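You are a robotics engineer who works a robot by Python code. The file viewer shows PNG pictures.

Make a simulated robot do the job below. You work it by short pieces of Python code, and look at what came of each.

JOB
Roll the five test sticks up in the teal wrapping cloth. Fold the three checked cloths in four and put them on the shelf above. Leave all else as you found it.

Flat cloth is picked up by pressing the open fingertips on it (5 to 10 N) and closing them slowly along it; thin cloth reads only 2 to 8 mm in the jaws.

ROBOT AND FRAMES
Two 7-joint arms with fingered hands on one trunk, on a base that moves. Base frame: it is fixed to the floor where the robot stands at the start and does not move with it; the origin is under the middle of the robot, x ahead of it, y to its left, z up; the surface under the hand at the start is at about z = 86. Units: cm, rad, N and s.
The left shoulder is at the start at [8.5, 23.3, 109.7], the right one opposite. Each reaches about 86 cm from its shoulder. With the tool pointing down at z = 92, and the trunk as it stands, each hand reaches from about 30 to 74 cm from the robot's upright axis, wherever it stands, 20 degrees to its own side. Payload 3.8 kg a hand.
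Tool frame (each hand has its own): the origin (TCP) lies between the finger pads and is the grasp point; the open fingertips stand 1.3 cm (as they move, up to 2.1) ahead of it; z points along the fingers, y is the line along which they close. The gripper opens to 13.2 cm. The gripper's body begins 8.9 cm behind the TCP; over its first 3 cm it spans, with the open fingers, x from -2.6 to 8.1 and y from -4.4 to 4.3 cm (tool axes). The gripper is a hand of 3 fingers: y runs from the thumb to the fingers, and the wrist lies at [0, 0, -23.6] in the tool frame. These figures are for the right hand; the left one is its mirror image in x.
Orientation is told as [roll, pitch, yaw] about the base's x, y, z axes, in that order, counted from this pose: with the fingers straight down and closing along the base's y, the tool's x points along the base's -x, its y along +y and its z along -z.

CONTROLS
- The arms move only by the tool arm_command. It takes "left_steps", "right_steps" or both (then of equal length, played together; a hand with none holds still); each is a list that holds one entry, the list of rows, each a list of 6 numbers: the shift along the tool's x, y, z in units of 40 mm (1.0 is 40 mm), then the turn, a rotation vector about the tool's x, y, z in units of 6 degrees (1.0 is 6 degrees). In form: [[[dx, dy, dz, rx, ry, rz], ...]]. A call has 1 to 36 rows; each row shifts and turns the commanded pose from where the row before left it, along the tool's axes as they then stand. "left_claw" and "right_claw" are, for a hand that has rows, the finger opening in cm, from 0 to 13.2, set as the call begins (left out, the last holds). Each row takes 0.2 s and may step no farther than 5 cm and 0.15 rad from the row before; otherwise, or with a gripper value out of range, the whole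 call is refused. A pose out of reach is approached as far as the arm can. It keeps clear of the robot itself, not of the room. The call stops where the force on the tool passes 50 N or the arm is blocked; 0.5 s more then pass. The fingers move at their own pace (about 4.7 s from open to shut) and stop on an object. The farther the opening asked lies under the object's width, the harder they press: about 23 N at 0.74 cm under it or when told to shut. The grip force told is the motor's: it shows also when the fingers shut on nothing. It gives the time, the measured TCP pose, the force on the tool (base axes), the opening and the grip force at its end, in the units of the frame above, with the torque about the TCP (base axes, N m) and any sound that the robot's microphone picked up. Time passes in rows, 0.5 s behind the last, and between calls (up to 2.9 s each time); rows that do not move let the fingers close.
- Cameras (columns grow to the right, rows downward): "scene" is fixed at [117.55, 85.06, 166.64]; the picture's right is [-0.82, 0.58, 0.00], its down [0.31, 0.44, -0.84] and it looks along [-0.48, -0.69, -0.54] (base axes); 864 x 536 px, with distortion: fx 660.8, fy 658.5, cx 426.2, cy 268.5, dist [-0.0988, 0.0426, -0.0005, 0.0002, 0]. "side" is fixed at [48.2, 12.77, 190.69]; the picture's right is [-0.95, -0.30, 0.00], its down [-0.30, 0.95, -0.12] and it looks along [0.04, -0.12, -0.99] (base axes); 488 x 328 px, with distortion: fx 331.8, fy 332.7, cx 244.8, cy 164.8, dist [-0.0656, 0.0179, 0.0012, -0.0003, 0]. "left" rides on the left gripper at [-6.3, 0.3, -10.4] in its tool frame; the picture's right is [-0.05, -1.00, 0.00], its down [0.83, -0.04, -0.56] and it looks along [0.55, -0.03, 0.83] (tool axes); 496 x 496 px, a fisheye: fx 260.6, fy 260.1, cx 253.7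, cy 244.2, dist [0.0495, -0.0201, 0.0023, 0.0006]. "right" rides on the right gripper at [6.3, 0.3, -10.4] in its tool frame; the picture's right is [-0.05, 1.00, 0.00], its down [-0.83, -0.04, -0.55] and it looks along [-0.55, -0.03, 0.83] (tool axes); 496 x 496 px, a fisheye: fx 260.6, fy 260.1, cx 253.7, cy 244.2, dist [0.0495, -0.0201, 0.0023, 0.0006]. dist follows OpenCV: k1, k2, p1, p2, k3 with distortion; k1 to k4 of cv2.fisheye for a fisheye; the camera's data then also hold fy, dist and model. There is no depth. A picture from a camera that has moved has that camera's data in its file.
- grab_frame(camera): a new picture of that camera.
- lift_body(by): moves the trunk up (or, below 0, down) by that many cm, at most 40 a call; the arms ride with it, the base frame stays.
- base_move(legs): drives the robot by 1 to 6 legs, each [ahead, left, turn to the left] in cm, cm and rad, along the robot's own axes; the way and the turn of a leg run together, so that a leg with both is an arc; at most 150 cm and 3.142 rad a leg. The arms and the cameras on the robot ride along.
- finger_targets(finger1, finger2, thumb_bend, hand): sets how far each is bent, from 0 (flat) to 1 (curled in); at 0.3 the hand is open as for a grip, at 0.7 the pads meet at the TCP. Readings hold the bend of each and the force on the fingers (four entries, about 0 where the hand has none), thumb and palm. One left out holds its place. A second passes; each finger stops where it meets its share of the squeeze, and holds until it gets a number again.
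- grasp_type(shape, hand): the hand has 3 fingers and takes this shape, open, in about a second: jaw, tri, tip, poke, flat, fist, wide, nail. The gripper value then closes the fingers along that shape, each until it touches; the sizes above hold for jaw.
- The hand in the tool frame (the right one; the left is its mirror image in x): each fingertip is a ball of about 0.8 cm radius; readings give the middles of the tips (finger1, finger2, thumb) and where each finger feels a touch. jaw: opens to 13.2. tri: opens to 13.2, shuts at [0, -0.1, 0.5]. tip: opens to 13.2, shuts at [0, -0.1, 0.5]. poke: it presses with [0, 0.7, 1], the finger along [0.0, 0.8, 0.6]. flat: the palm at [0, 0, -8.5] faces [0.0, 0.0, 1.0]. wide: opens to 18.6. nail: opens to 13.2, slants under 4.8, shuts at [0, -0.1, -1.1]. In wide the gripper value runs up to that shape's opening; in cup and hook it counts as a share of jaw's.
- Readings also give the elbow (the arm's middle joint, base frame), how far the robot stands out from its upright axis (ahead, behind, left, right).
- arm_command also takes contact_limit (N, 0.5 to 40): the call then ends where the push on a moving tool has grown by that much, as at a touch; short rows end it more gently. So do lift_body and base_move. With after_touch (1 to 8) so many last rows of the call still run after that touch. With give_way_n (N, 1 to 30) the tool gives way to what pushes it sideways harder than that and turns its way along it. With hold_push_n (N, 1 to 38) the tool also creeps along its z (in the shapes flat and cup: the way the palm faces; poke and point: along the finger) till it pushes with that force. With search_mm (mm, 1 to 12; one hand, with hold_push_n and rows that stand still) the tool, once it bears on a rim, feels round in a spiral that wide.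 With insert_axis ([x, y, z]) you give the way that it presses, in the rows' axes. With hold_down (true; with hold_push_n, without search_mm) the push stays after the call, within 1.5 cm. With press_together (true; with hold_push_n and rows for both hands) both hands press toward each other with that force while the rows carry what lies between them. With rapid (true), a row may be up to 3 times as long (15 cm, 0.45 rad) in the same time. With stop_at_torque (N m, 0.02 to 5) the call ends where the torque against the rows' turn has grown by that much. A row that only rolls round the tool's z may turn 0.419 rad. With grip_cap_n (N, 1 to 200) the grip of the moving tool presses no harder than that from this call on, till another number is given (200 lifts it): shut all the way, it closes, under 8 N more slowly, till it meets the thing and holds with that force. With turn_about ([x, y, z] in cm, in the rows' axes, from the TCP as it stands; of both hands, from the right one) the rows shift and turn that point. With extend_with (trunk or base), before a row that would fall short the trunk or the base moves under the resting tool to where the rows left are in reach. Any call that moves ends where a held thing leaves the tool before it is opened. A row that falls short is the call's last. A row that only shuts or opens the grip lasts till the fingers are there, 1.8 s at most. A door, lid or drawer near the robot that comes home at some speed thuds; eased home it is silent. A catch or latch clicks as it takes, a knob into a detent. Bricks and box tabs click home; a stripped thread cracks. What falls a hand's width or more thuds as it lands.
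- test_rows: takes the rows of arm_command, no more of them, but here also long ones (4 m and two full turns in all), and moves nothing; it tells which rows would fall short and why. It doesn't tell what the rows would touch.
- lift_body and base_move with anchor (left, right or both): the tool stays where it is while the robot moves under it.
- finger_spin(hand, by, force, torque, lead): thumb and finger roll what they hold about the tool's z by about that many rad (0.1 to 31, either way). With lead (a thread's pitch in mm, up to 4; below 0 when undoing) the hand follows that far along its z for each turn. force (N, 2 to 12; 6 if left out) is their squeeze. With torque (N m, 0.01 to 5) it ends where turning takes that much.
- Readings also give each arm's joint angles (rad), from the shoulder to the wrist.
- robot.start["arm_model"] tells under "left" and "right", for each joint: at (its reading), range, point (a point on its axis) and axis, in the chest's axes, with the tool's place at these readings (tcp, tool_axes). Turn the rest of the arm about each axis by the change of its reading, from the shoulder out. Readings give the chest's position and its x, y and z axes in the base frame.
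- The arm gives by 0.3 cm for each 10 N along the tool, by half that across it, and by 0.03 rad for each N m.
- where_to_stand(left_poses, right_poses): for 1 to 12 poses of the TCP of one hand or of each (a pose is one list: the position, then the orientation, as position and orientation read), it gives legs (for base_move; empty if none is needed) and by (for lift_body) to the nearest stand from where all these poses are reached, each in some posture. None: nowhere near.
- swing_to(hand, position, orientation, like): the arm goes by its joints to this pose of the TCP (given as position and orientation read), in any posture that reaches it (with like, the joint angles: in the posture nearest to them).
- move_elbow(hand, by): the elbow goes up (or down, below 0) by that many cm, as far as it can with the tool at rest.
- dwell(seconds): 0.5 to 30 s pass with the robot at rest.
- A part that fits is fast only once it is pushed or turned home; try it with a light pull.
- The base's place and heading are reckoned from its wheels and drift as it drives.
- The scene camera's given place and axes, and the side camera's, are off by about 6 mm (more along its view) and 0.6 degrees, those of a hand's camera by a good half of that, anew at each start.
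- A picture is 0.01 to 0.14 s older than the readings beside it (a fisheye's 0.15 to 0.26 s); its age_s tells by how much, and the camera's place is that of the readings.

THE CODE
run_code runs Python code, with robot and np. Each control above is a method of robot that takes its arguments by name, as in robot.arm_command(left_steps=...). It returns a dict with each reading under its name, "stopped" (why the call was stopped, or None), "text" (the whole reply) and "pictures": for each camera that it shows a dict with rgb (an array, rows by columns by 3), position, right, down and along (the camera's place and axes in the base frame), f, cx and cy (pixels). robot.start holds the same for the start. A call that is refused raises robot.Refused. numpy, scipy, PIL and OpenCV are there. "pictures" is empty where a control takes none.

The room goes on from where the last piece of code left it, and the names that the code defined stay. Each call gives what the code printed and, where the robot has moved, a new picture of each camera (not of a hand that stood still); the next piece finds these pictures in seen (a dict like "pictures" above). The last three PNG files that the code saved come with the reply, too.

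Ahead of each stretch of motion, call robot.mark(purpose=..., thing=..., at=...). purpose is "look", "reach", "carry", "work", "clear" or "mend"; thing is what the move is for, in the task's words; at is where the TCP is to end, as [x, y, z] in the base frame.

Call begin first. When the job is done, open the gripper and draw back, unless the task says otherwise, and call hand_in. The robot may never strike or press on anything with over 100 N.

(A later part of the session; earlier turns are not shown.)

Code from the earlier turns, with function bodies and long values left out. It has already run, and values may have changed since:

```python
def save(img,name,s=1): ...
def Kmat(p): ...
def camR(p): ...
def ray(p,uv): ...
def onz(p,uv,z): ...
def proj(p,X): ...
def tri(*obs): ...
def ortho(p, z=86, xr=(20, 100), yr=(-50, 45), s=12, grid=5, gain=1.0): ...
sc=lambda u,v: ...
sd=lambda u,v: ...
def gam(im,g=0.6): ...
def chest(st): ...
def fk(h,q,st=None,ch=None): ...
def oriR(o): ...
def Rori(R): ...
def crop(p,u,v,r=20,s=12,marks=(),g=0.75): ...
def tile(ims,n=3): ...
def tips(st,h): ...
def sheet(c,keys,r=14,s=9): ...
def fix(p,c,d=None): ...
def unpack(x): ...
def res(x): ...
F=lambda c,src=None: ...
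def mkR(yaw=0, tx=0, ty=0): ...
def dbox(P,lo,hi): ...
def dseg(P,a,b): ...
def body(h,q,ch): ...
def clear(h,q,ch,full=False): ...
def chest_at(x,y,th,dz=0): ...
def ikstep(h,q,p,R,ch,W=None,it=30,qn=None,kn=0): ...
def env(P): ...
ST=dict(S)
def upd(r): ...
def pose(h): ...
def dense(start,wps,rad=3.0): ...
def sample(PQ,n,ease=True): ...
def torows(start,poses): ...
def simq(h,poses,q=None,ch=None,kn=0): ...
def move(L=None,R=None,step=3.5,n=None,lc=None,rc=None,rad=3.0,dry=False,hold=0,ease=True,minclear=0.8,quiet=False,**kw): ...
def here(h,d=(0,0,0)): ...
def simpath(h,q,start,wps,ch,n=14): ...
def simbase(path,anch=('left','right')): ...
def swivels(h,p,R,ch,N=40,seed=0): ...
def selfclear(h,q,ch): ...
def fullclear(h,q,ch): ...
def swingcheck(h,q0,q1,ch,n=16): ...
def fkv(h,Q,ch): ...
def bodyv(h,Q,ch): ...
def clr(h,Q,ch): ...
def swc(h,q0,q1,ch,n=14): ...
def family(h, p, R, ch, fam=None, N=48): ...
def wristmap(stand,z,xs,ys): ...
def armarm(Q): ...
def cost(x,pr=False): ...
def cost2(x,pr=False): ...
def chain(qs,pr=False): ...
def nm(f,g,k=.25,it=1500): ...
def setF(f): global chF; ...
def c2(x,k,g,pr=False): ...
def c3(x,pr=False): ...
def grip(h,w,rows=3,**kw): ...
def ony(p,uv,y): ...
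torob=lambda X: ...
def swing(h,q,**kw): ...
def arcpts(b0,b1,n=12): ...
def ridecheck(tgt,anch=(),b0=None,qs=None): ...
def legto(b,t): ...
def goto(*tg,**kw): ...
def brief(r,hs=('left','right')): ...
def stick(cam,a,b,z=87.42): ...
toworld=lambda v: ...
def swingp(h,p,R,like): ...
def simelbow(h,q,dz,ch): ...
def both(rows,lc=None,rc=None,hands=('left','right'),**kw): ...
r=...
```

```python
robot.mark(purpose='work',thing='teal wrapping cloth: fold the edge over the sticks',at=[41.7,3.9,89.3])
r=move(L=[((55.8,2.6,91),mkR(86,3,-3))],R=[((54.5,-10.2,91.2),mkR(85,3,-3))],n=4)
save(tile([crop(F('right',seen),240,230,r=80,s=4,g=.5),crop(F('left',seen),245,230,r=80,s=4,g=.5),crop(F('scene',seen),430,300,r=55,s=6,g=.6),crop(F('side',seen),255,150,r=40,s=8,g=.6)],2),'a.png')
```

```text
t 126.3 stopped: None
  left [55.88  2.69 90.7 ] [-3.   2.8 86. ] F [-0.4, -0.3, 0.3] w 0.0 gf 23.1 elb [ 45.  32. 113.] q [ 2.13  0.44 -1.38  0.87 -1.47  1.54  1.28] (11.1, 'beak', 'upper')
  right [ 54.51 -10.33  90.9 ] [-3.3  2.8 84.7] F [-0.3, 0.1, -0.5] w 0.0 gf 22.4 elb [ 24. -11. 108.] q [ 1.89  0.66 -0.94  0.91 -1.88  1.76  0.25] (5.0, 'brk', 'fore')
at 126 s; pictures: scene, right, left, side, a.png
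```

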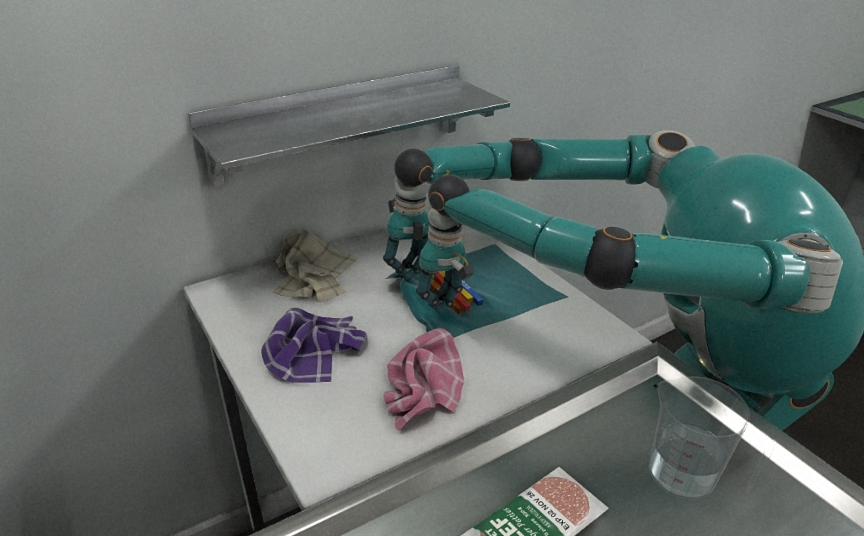

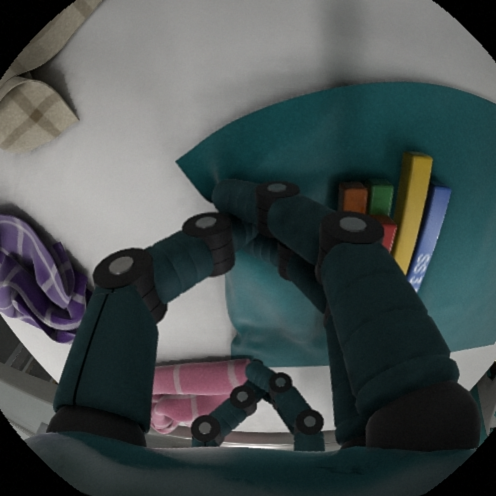

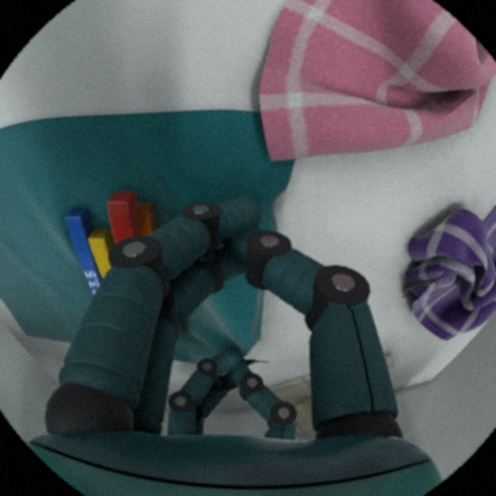

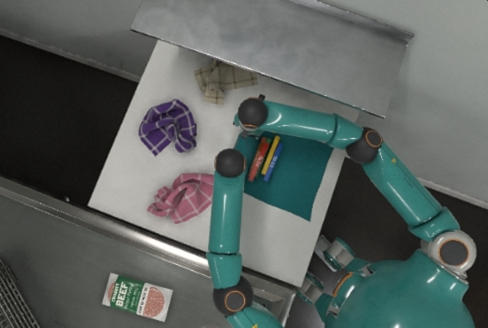

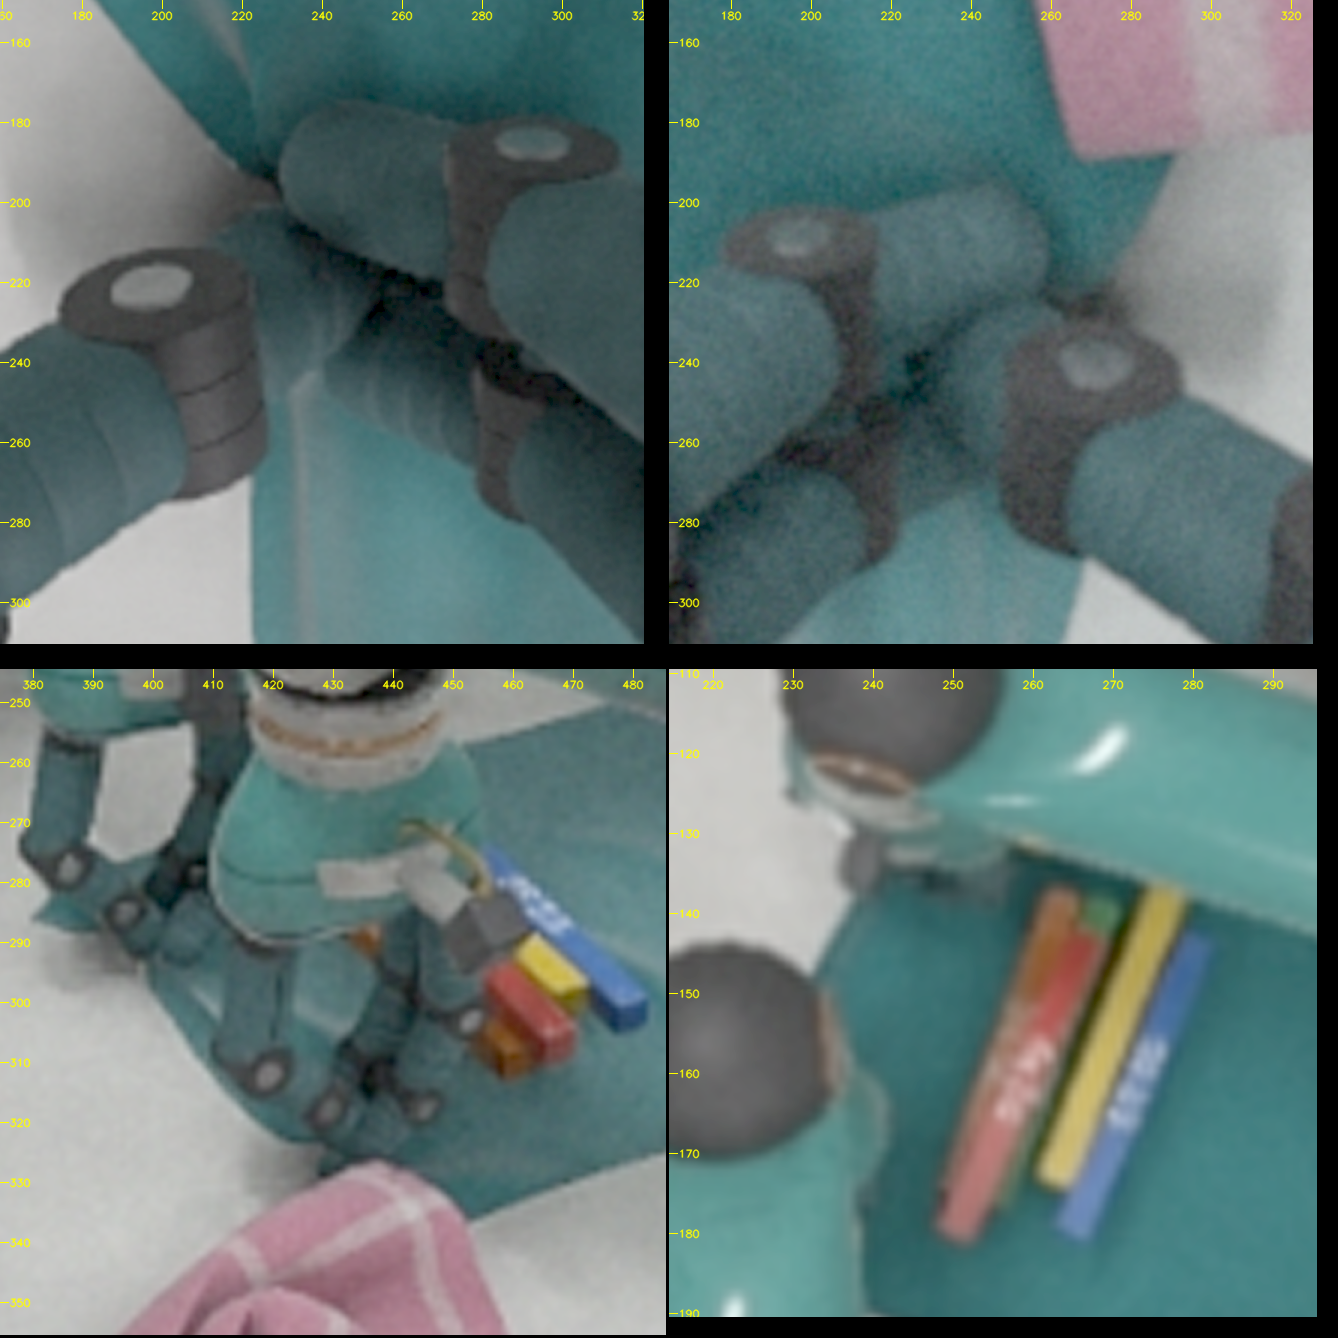

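```python
save(tile([crop(F('right',seen),250,300,r=110,s=3,g=.5),crop(F('left',seen),245,280,r=110,s=3,g=.5),crop(F('scene',seen),430,295,r=55,s=6,g=.6),crop(F('side',seen),255,150,r=40,s=8,g=.6)],2),'a.png')
print(ST['left_fingertips'],ST['right_fingertips'],ST['left_finger forces'],ST['right_finger forces'],r.get('left_touch'),r.get('right_touch'),ST['left_bend'],ST['right_bend'])
```

```text
[[-1.21, -0.07, 0.46], [1.2, -0.23, 0.34], [-0.05, 0.03, 0.15]] [[1.22, -0.58, 0.22], [-1.23, 0.3, 0.55], [0.02, -0.21, 0.31]] [0.0, 0.1, 0.1, 0.1, 0.0, 0.0] [0.0, 0.0, 0.1, 0.0, 0.1, 0.0] None None [0.74, 0.74, 0.7] [0.76, 0.72, 0.7]
at 126 s; pictures: a.png
```

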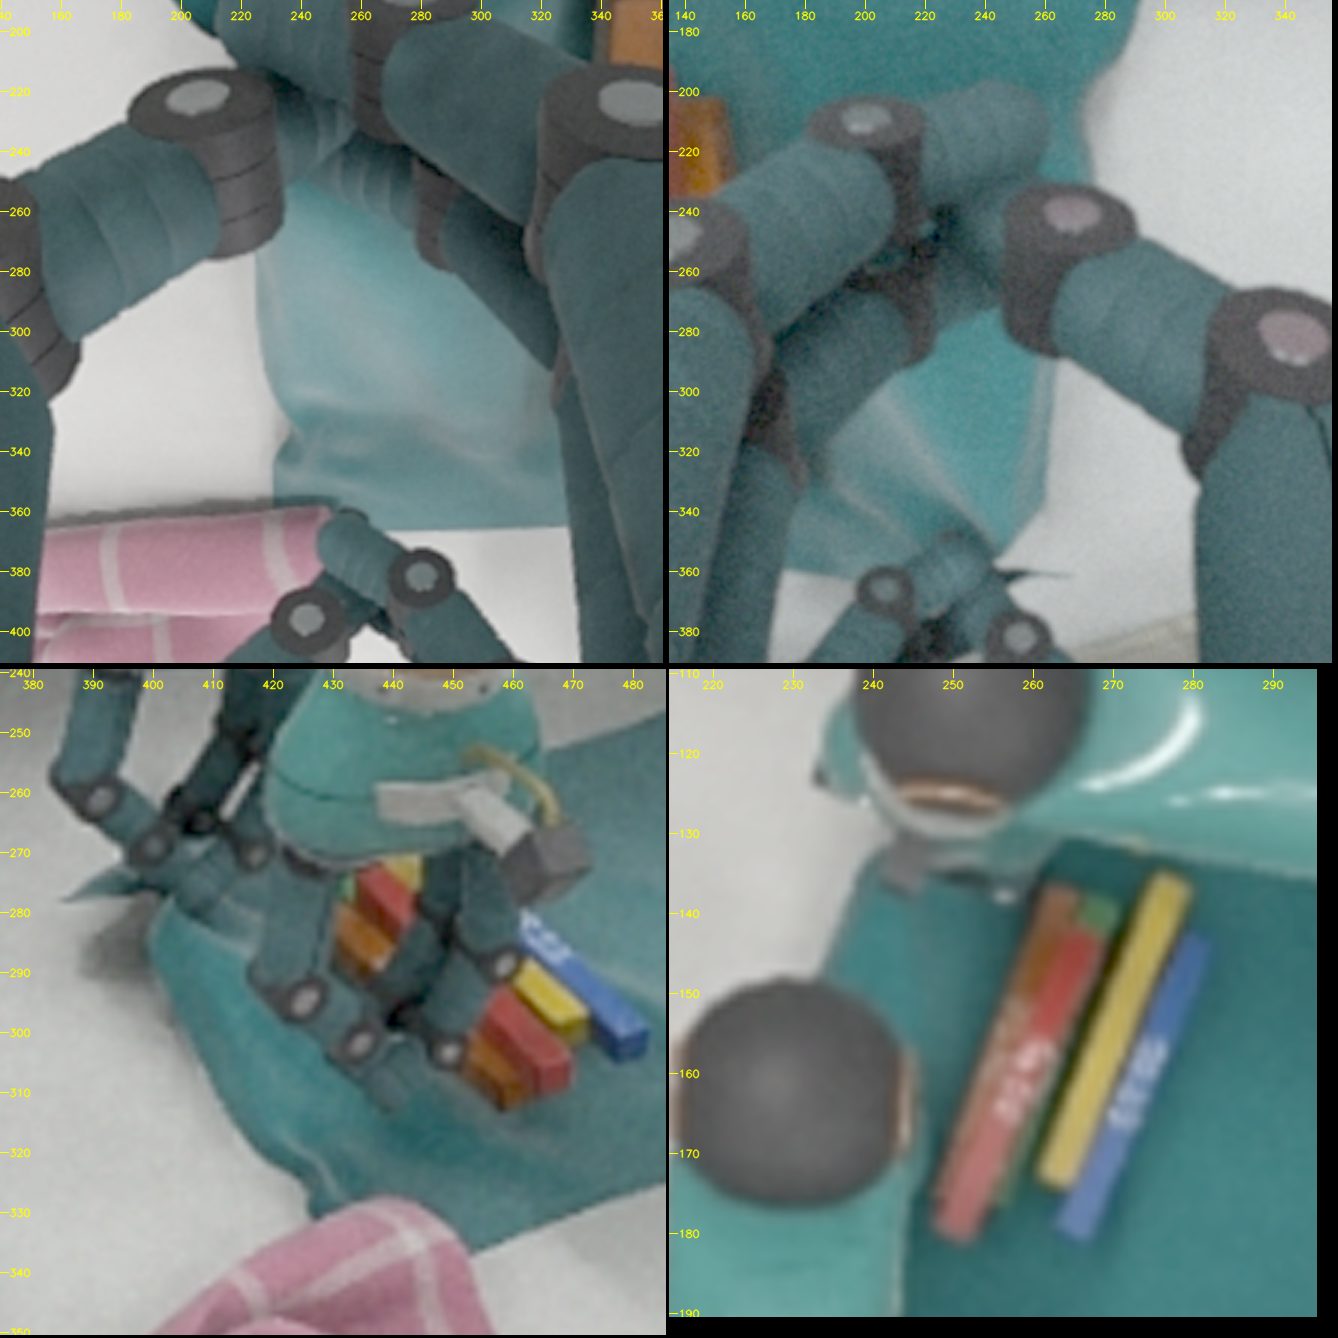

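```python
robot.mark(purpose='mend',thing='teal wrapping cloth: pinch the edge again',at=[56.8,2.4,87.3])
move(L=[((56.6,2.4,92.3),mkR(87,-1,-2))],n=2,ease=False)
r=upd(robot.grasp_type(shape='tip',hand='left')); brief(r,('left',)); print(ST['left_fingertips'],ST['left_bend'])
r=move(L=[((56.6,2.4,89.8),mkR(87,-1,-2))],n=12,lc=3.8); print(ST['left_fingertips'],ST['left_bend'])
```

```text
t 127.2 stopped: None
  left [56.58  2.36 92.26] [ 0.7  1.7 86.7] F [0.0, 0.0, 0.1] w 0.0 gf 3.1 elb [ 43.  30. 113.] q [ 2.17  0.34 -1.36  0.61 -1.43  1.62  1.14] (12.9, 'beak', 'upper')
t 128.1 stopped: None
  left [56.54  2.37 92.22] [ 0.8  1.7 86.7] F [-0.4, 0.0, 0.0] w 13.19 gf 0.1 elb [ 43.  30. 113.] q [ 2.17  0.34 -1.36  0.62 -1.43  1.62  1.14] (12.9, 'beak', 'upper')
[[-1.18, 7.19, 0.69], [1.13, 7.03, 0.9], [-0.05, -7.59, 0.52]] [0.3, 0.31, 0.31]
t 130.7 stopped: None
  left [56.64  2.46 89.84] [ 1.   2.1 87.2] F [-0.2, -0.4, 0.0] w 3.81 gf 0.0 elb [ 44.  30. 112.] q [ 2.13  0.35 -1.36  0.65 -1.44  1.58  1.16] (11.4, 'table', 'hand')
[[-1.17, 2.64, 0.53], [1.2, 2.68, 0.47], [-0.08, -2.81, 0.36]] [0.59, 0.59, 0.58]
at 131 s; pictures: scene, left, side
```

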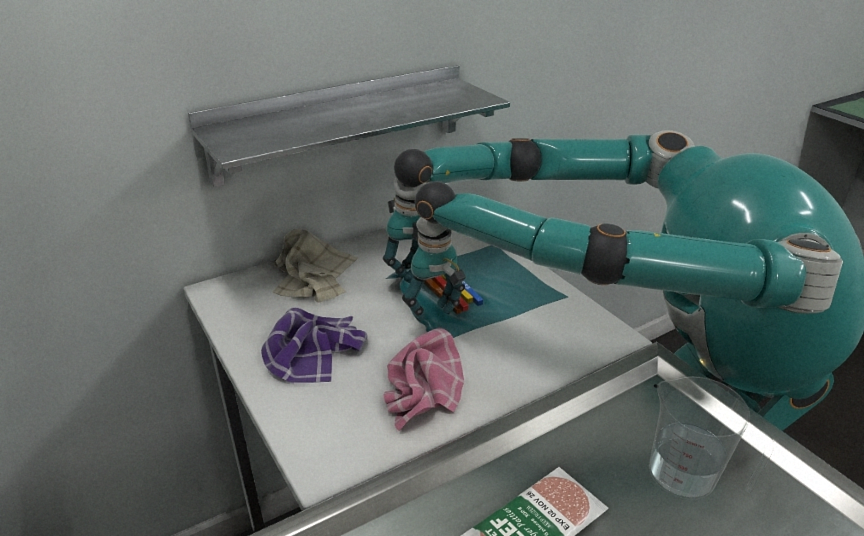

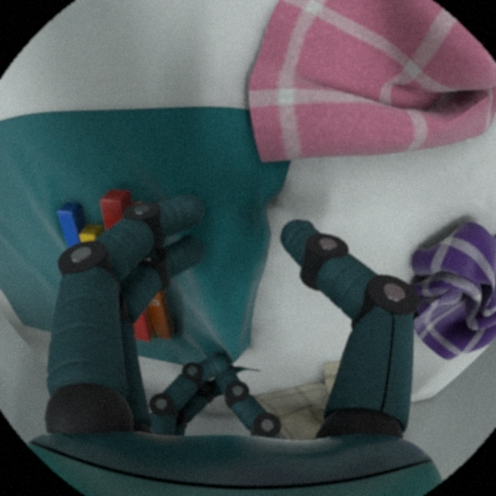

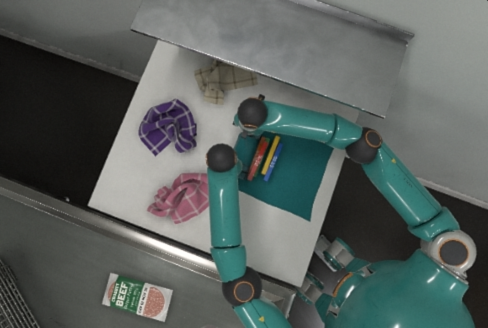

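```python
E=onz(F('left',seen),[(268,208),(270,235),(262,270)],86.2); print(E)
ex=E[:2,0].mean(); Rg=mkR(87,-2.2,-1)
move(L=[((ex-.4-2.8,2.3,87.7),Rg)],n=3)
r=both(4,hands=('left',),hold_push_n=8); print(r.get('left_touch'),ST['left_finger forces'])
r=both(10,hands=('left',),lc=0,hold_push_n=8); print(r.get('left_touch'),ST['left_finger forces'],ST['left_fingertips'])
PA=r['pictures']
r=move(L=[((55.5,2.6,90.8),mkR(86,3,-3))],n=4); print(ST['left_fingertips'])
print(PA.keys())
if 'left' in PA: save(tile([crop(PA['left'],245,240,r=110,s=3,g=.5),crop(r['pictures']['left'],245,240,r=110,s=3,g=.5),crop(PA['scene'],430,300,r=55,s=6,g=.6),crop(r['pictures']['scene'],430,300,r=55,s=6,g=.6)],2),'a.png')
```

```text
[[58.074  2.068 86.2  ]
 [58.265  0.128 86.2  ]
 [57.82  -2.843 86.2  ]]
t 131.8 stopped: None
  left [54.96  2.24 87.65] [ 2.2  1.3 86.9] F [-0.1, -0.4, -0.3] w 3.83 gf 0.0 elb [ 44.  30. 111.] q [ 2.09  0.35 -1.37  0.71 -1.44  1.57  1.21] (9.1, 'table', 'hand')
t 132.7 stopped: None
  left [55.04  2.25 87.36] [ 1.7  1.4 86.9] F [0.7, 0.1, 8.6] w 3.86 gf 0.1 elb [ 44.  30. 111.] q [ 2.09  0.35 -1.38  0.72 -1.44  1.56  1.21] (8.9, 'table', 'hand')
[None, None, [-0.47, -2.99, 1.39]] [0.0, 0.0, 0.1, 0.0, 6.2, 0.1]
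t 137.5 stopped: None
  left [54.95  2.21 87.39] [ 2.   1.4 86.9] F [0.1, -0.2, 6.7] w 0.0 gf 22.8 elb [ 44.  30. 111.] q [ 2.09  0.35 -1.37  0.71 -1.44  1.56  1.21] (8.9, 'table', 'hand')
[None, None, [-0.52, -1.07, 1.41]] [0.0, 0.1, 0.1, 0.0, 2.5, 0.0] [[-1.17, 0.13, 0.57], [1.17, 0.07, 0.48], [-0.06, -0.95, 0.31]]
t 138.7 stopped: None
  left [55.51  2.57 90.37] [-3.2  2.5 86.1] F [-0.7, -0.9, 0.0] w 0.0 gf 22.7 elb [ 45.  32. 113.] q [ 2.13  0.44 -1.38  0.89 -1.48  1.54  1.3 ] (11.1, 'beak', 'upper')
[[-1.17, 0.13, 0.57], [1.17, 0.07, 0.48], [-0.06, -0.95, 0.31]]
dict_keys([])
at 139 s; pictures: scene, left, side
```

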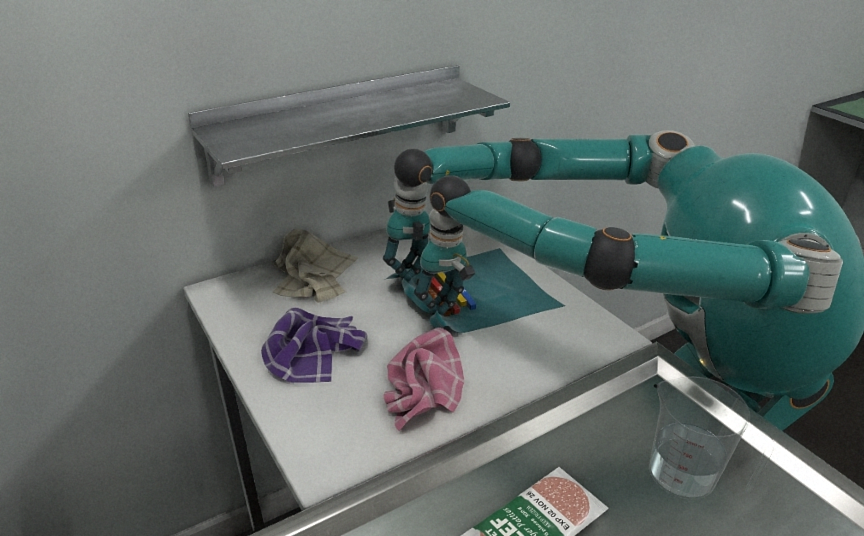

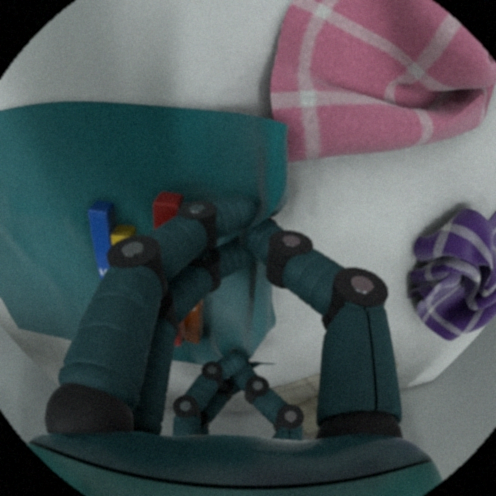

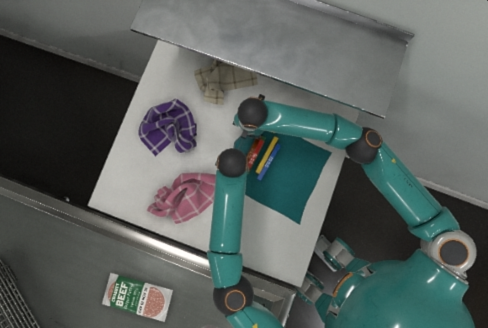

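```python
def grab(c):
    r=robot.grab_frame(camera=c); return fix(r['pictures'][c],c)
pr=grab('right'); pl=F('left',seen)
save(tile([ortho(F('side',seen),87,(24,64),(-20,16),17),ortho(F('scene',seen),87.3,(24,64),(-20,16),17),ortho(pl,87.4,(24,64),(-20,16),17,gain=1.4),ortho(pr,87.4,(24,64),(-20,16),17,gain=1.6)],2),'a.png')
save(tile([crop(F('scene',seen),440,295,r=55,s=6,g=.6),crop(pr,290,250,r=165,s=2,g=.6)],2),'b.png')
```

```text
at 139 s; pictures: a.png, b.png
```

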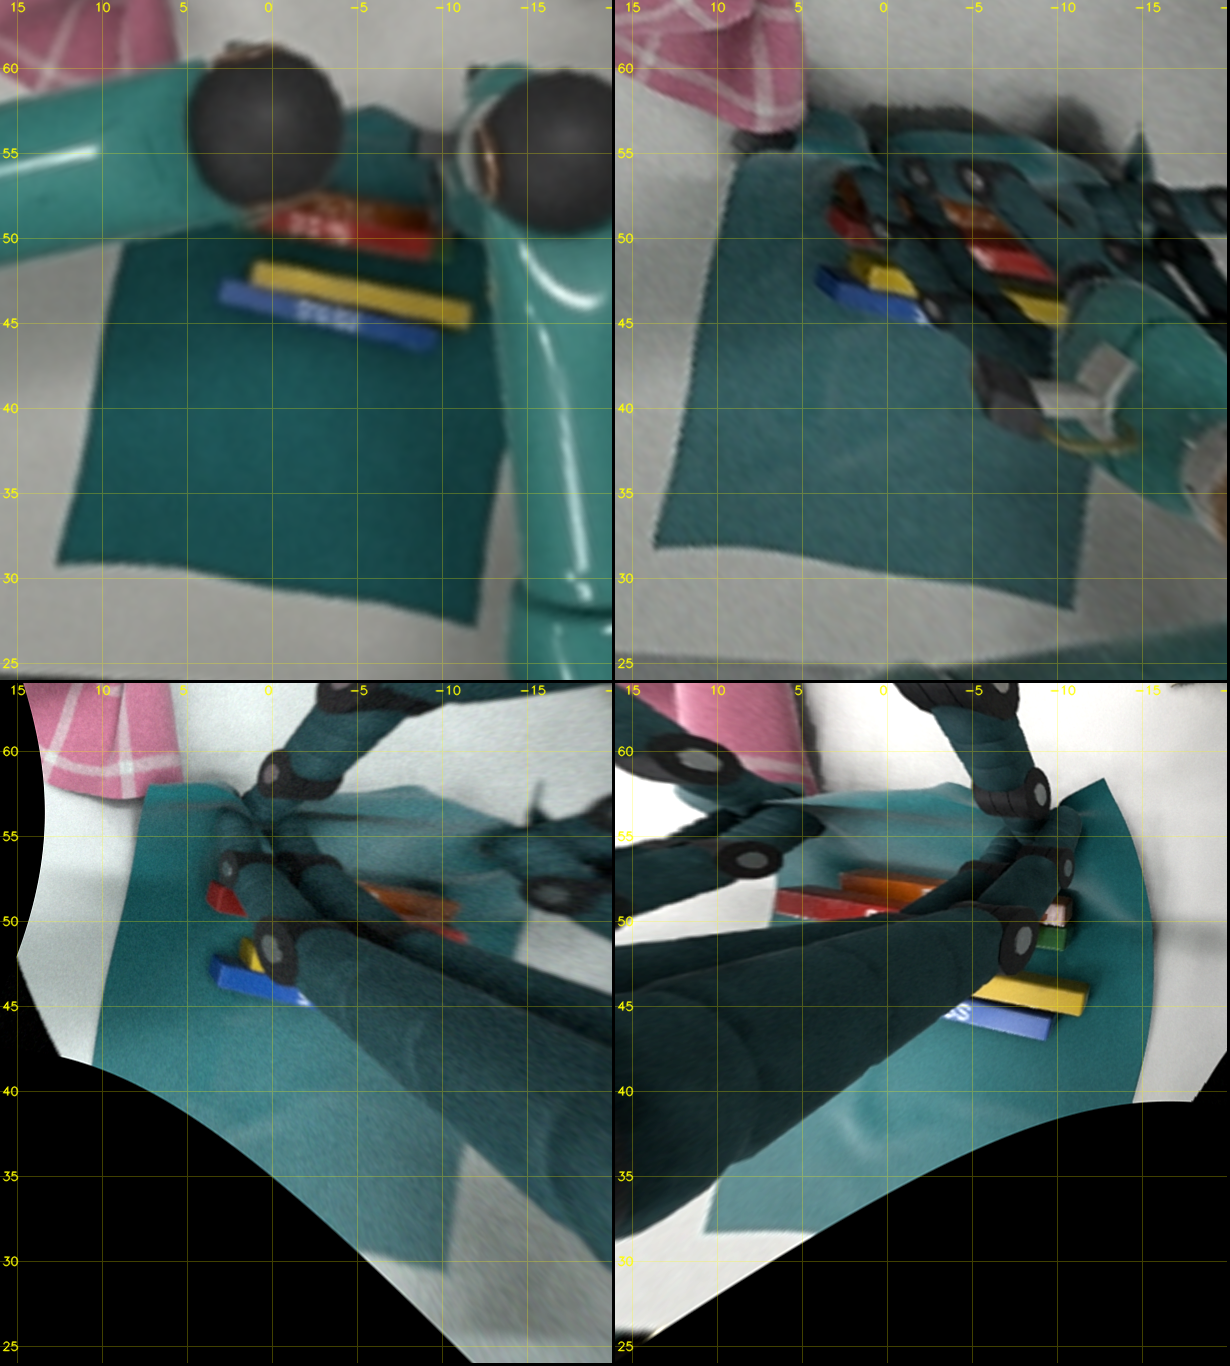

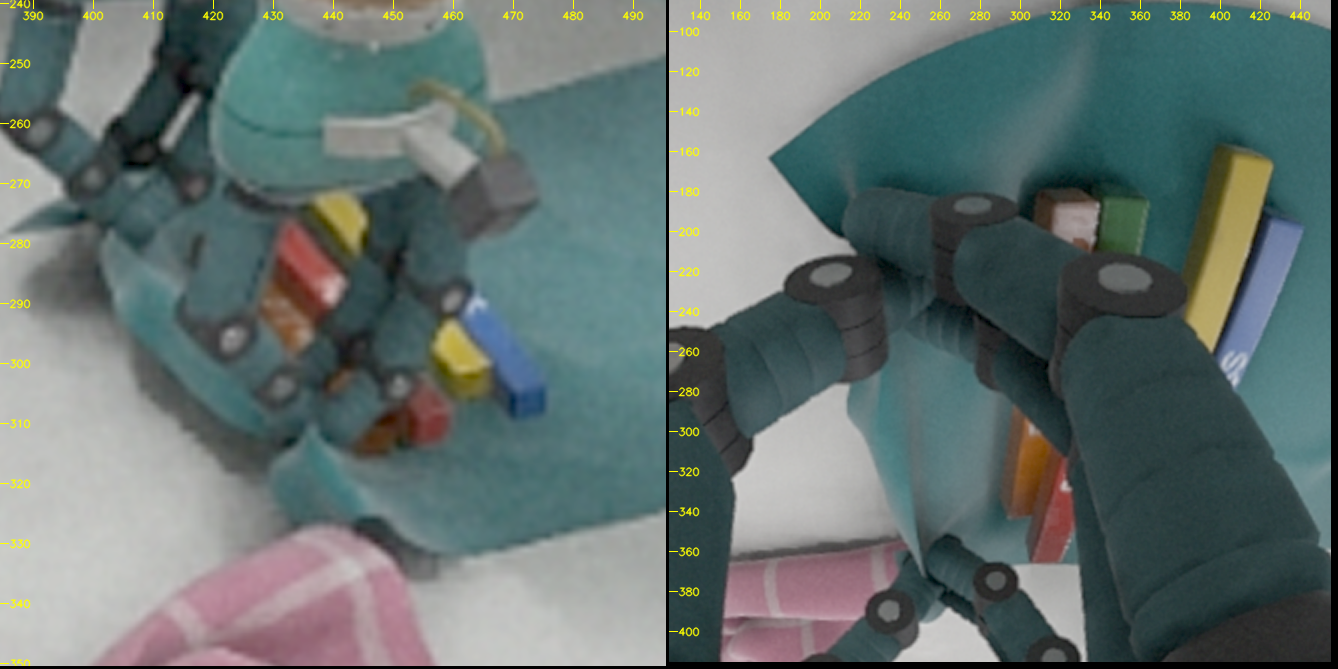

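```python
robot.mark(purpose='work',thing='teal wrapping cloth: fold the edge over the sticks',at=[43.7,4.0,89.8])
WL=[((53.5,2.8,91.7),mkR(84,6,-3)),((49,3.3,91.9),mkR(82,14,-3)),((43.8,4.0,89.9),mkR(81,25,-3))]
WR=[((52,-9.9,91.9),mkR(83,6,-3)),((47.2,-9.3,92),mkR(81,14,-3)),((41.8,-8.6,90.1),mkR(81,25,-3))]
move(L=WL,R=WR,n=14,rad=2,dry=True)
r=move(L=WL,R=WR,n=14,rad=2)
```

```text
sim left rows 14 clear (10.3, 'table', 'hand') err 0.0 q [ 2.24  0.47 -1.52  1.62 -1.75  1.54  1.94] elb [ 44.8  32.6 116.4]
sim right rows 14 clear (3.1, 'brk', 'fore') err 0.0 q [ 1.43  1.17 -0.69  2.03 -1.92  1.53  0.8 ] elb [  7.6 -23.1 103.6]
{'stopped': None, 'every row is in reach': ''}
t 142.1 stopped: None
  left [43.82  4.06 89.95] [-25.1  -0.5  81.3] F [-0.3, -0.5, 0.1] w 0.0 gf 22.9 elb [ 45.  33. 116.] q [ 2.24  0.48 -1.51  1.63 -1.76  1.55  1.94] (10.4, 'table', 'hand')
  right [41.78 -8.6  90.12] [-24.7  -0.8  81.6] F [0.0, -0.2, 0.1] w 0.0 gf 23.3 elb [  8. -23. 104.] q [ 1.43  1.18 -0.7   2.02 -1.91  1.53  0.79] (5.4, 'brk', 'fore')
at 142 s; pictures: scene, right, left, side
```

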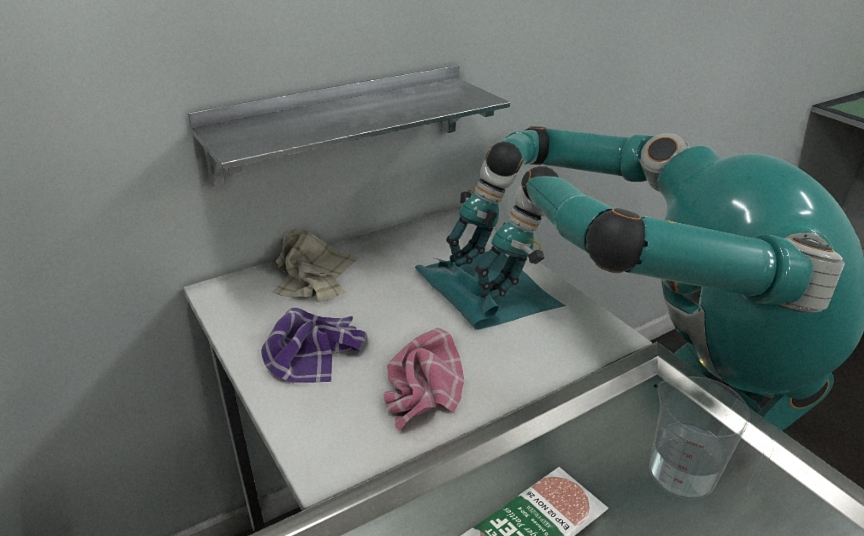

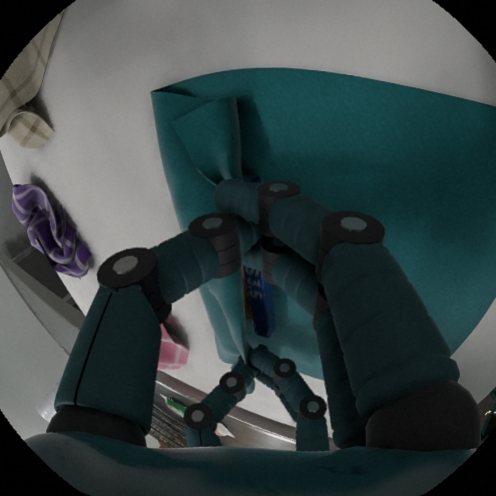

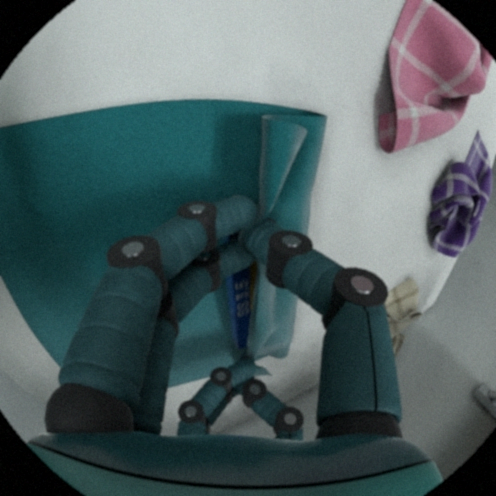

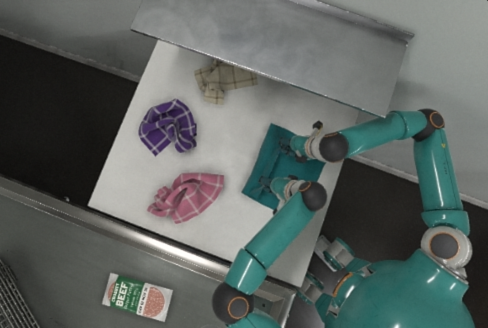

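```python
pr=F('right',seen); pl=F('left',seen)
print('blue R',onz(pr,[(257,270),(261,332)],87.5)); print('blue L',onz(pl,[(240,275),(241,345)],87.5))
print('fold ends',onz(pr,(152,92),86.8),onz(pl,(326,115),86.8))
save(tile([ortho(F('side',seen),86.5,(24,56),(-20,18),16),crop(F('scene',seen),475,290,r=50,s=6,g=.6),crop(pr,235,230,r=150,s=2,g=.55),crop(pl,260,240,r=150,s=2,g=.55)],2),'a.png')
```

```text
blue R [[43.415 -3.89  87.5  ]
 [44.368  2.577 87.5  ]]
blue L [[44.218 -0.693 87.5  ]
 [43.195 -8.703 87.5  ]]
fold ends [ 48.187 -15.544  86.8  ] [51.387  8.379 86.8  ]
at 142 s; pictures: a.png
```

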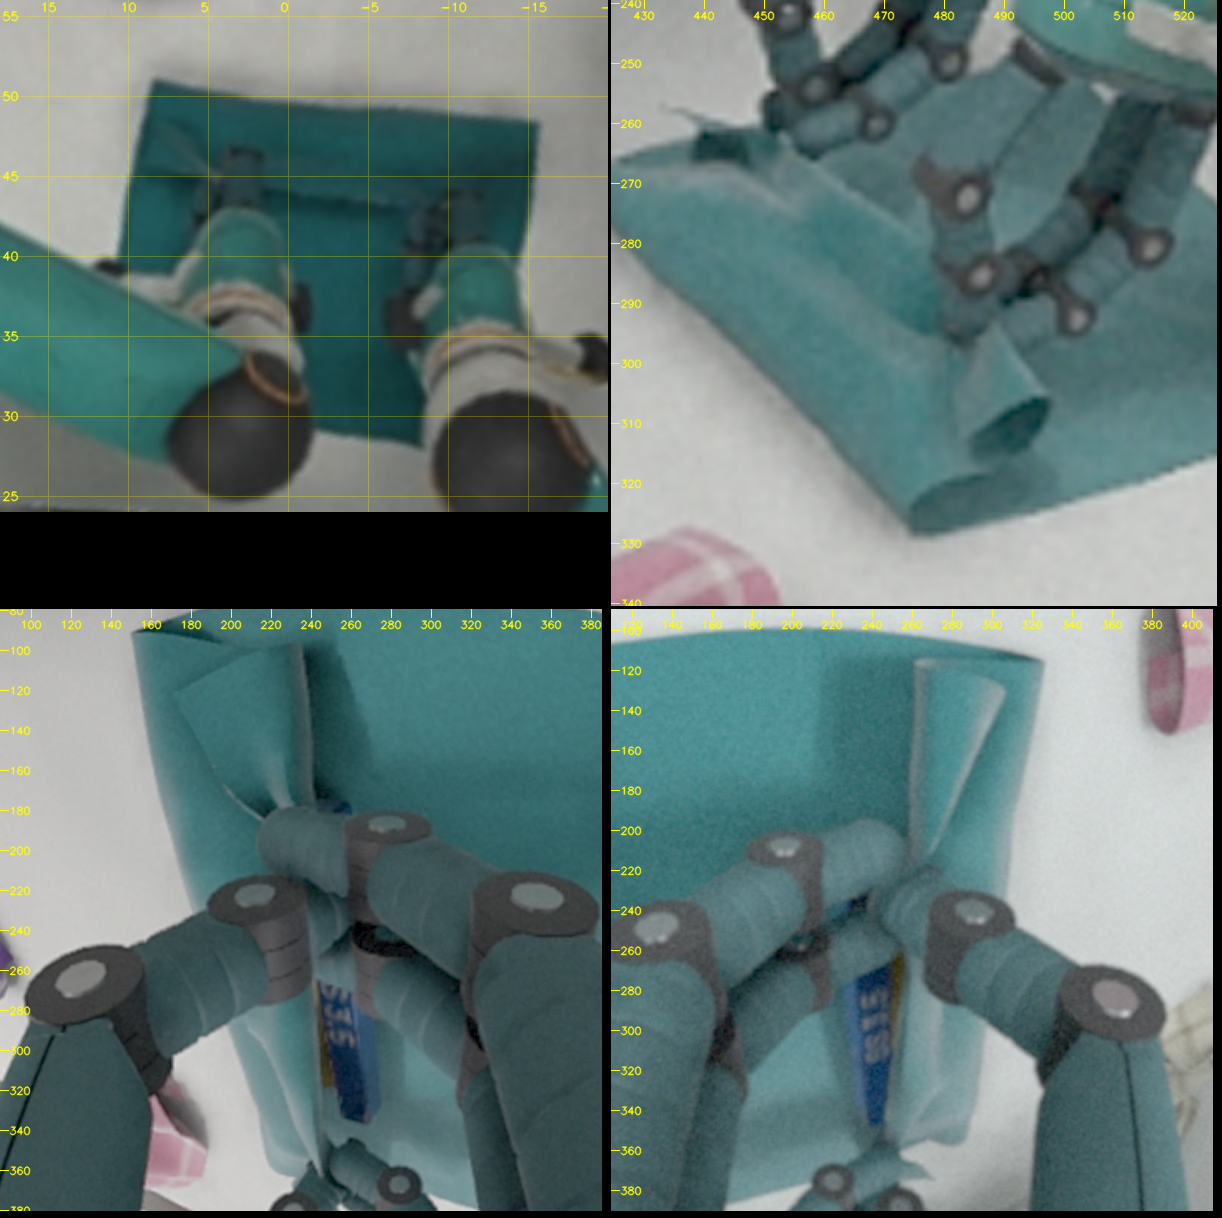

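```python
robot.mark(purpose='clear',thing='teal wrapping cloth',at=[38,5,93])
move(L=[here('left',(-.3,0,-.6))],R=[here('right',(-.3,0,-.6))],n=2,ease=False,quiet=True)
both(4,lc=3.3,rc=3.3)
r=move(L=[((41.5,4.4,91.8),mkR(81,20,-3)),((35,6.3,92),mkR(81,3,-1))],R=[((39.5,-8.2,92),mkR(81,20,-3)),((33,-6.2,92.2),mkR(81,3,-1))],rad=2)
```

```text
t 144.6 stopped: None
  left [43.5   4.   89.35] [-25.   -0.5  81.3] F [-0.3, -0.5, 0.6] w 3.43 gf 0.0 elb [ 45.  33. 116.] q [ 2.23  0.47 -1.52  1.63 -1.76  1.54  1.95] (9.7, 'table', 'hand')
  right [41.48 -8.65 89.5 ] [-24.7  -0.9  81.7] F [0.1, -0.1, 0.4] w 3.26 gf 0.1 elb [  7. -23. 104.] q [ 1.42  1.18 -0.7   2.04 -1.92  1.52  0.79] (5.7, 'wall', 'upper')
t 146.1 stopped: None
  left [34.96  6.33 92.  ] [-3.4  0.1 80.7] F [-0.5, -0.1, -0.1] w 3.43 gf 0.0 elb [ 46.  34. 115.] q [ 2.18  0.51 -1.33  1.67 -1.44  1.58  1.93] (11.4, 'beak', 'upper')
  right [33.02 -6.14 92.18] [-3.4  0.7 80.7] F [0.3, 0.0, 0.2] w 3.28 gf 0.0 elb [  9. -23. 108.] q [ 1.61  1.22 -0.8   2.05 -1.53  1.8   0.9 ] (2.6, 'shelf', 'fore')
at 146 s; pictures: scene, right, left, side
```

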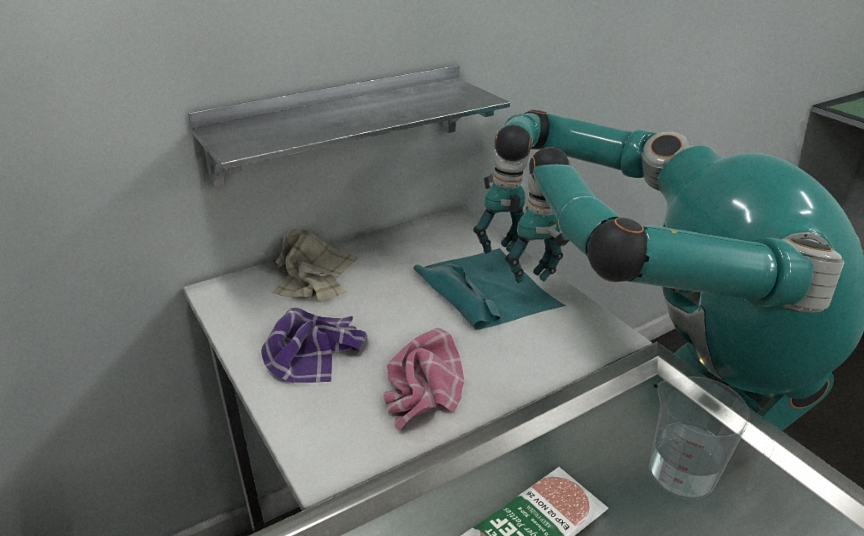

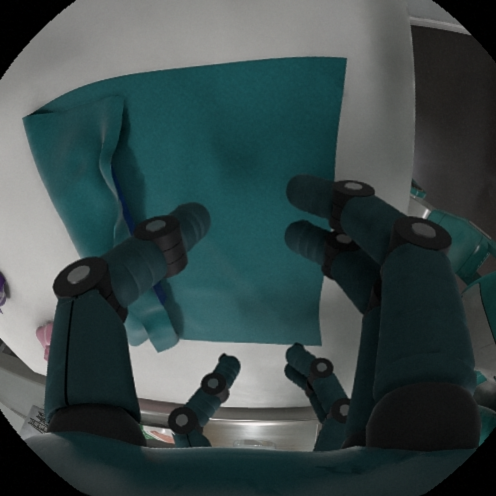

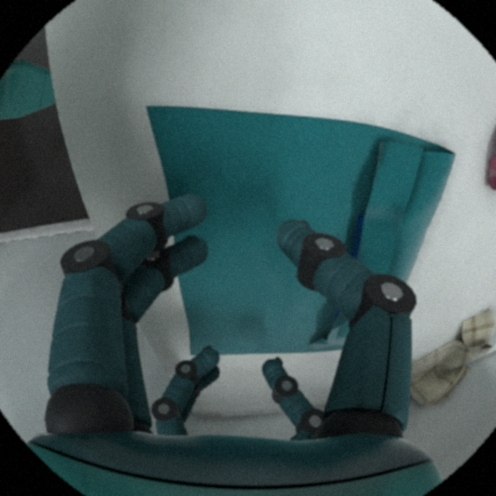

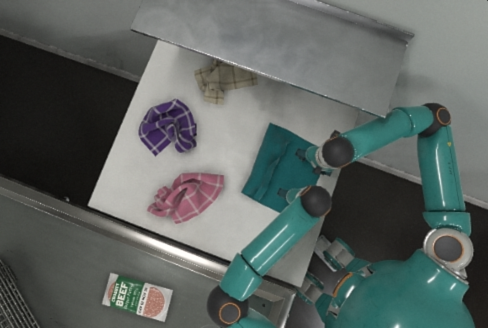

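```python
pr=F('right',seen); pl=F('left',seen)
save(tile([crop(F('scene',seen),470,290,r=50,s=7,g=.55),crop(pr,110,220,r=140,s=2.5 and 2,g=.5),ortho(pr,87.5,(24,56),(-20,18),18,gain=1.7),ortho(pl,87.5,(24,56),(-20,18),18,gain=1.6)],2),'a.png')
```

```text
at 146 s; pictures: a.png
```

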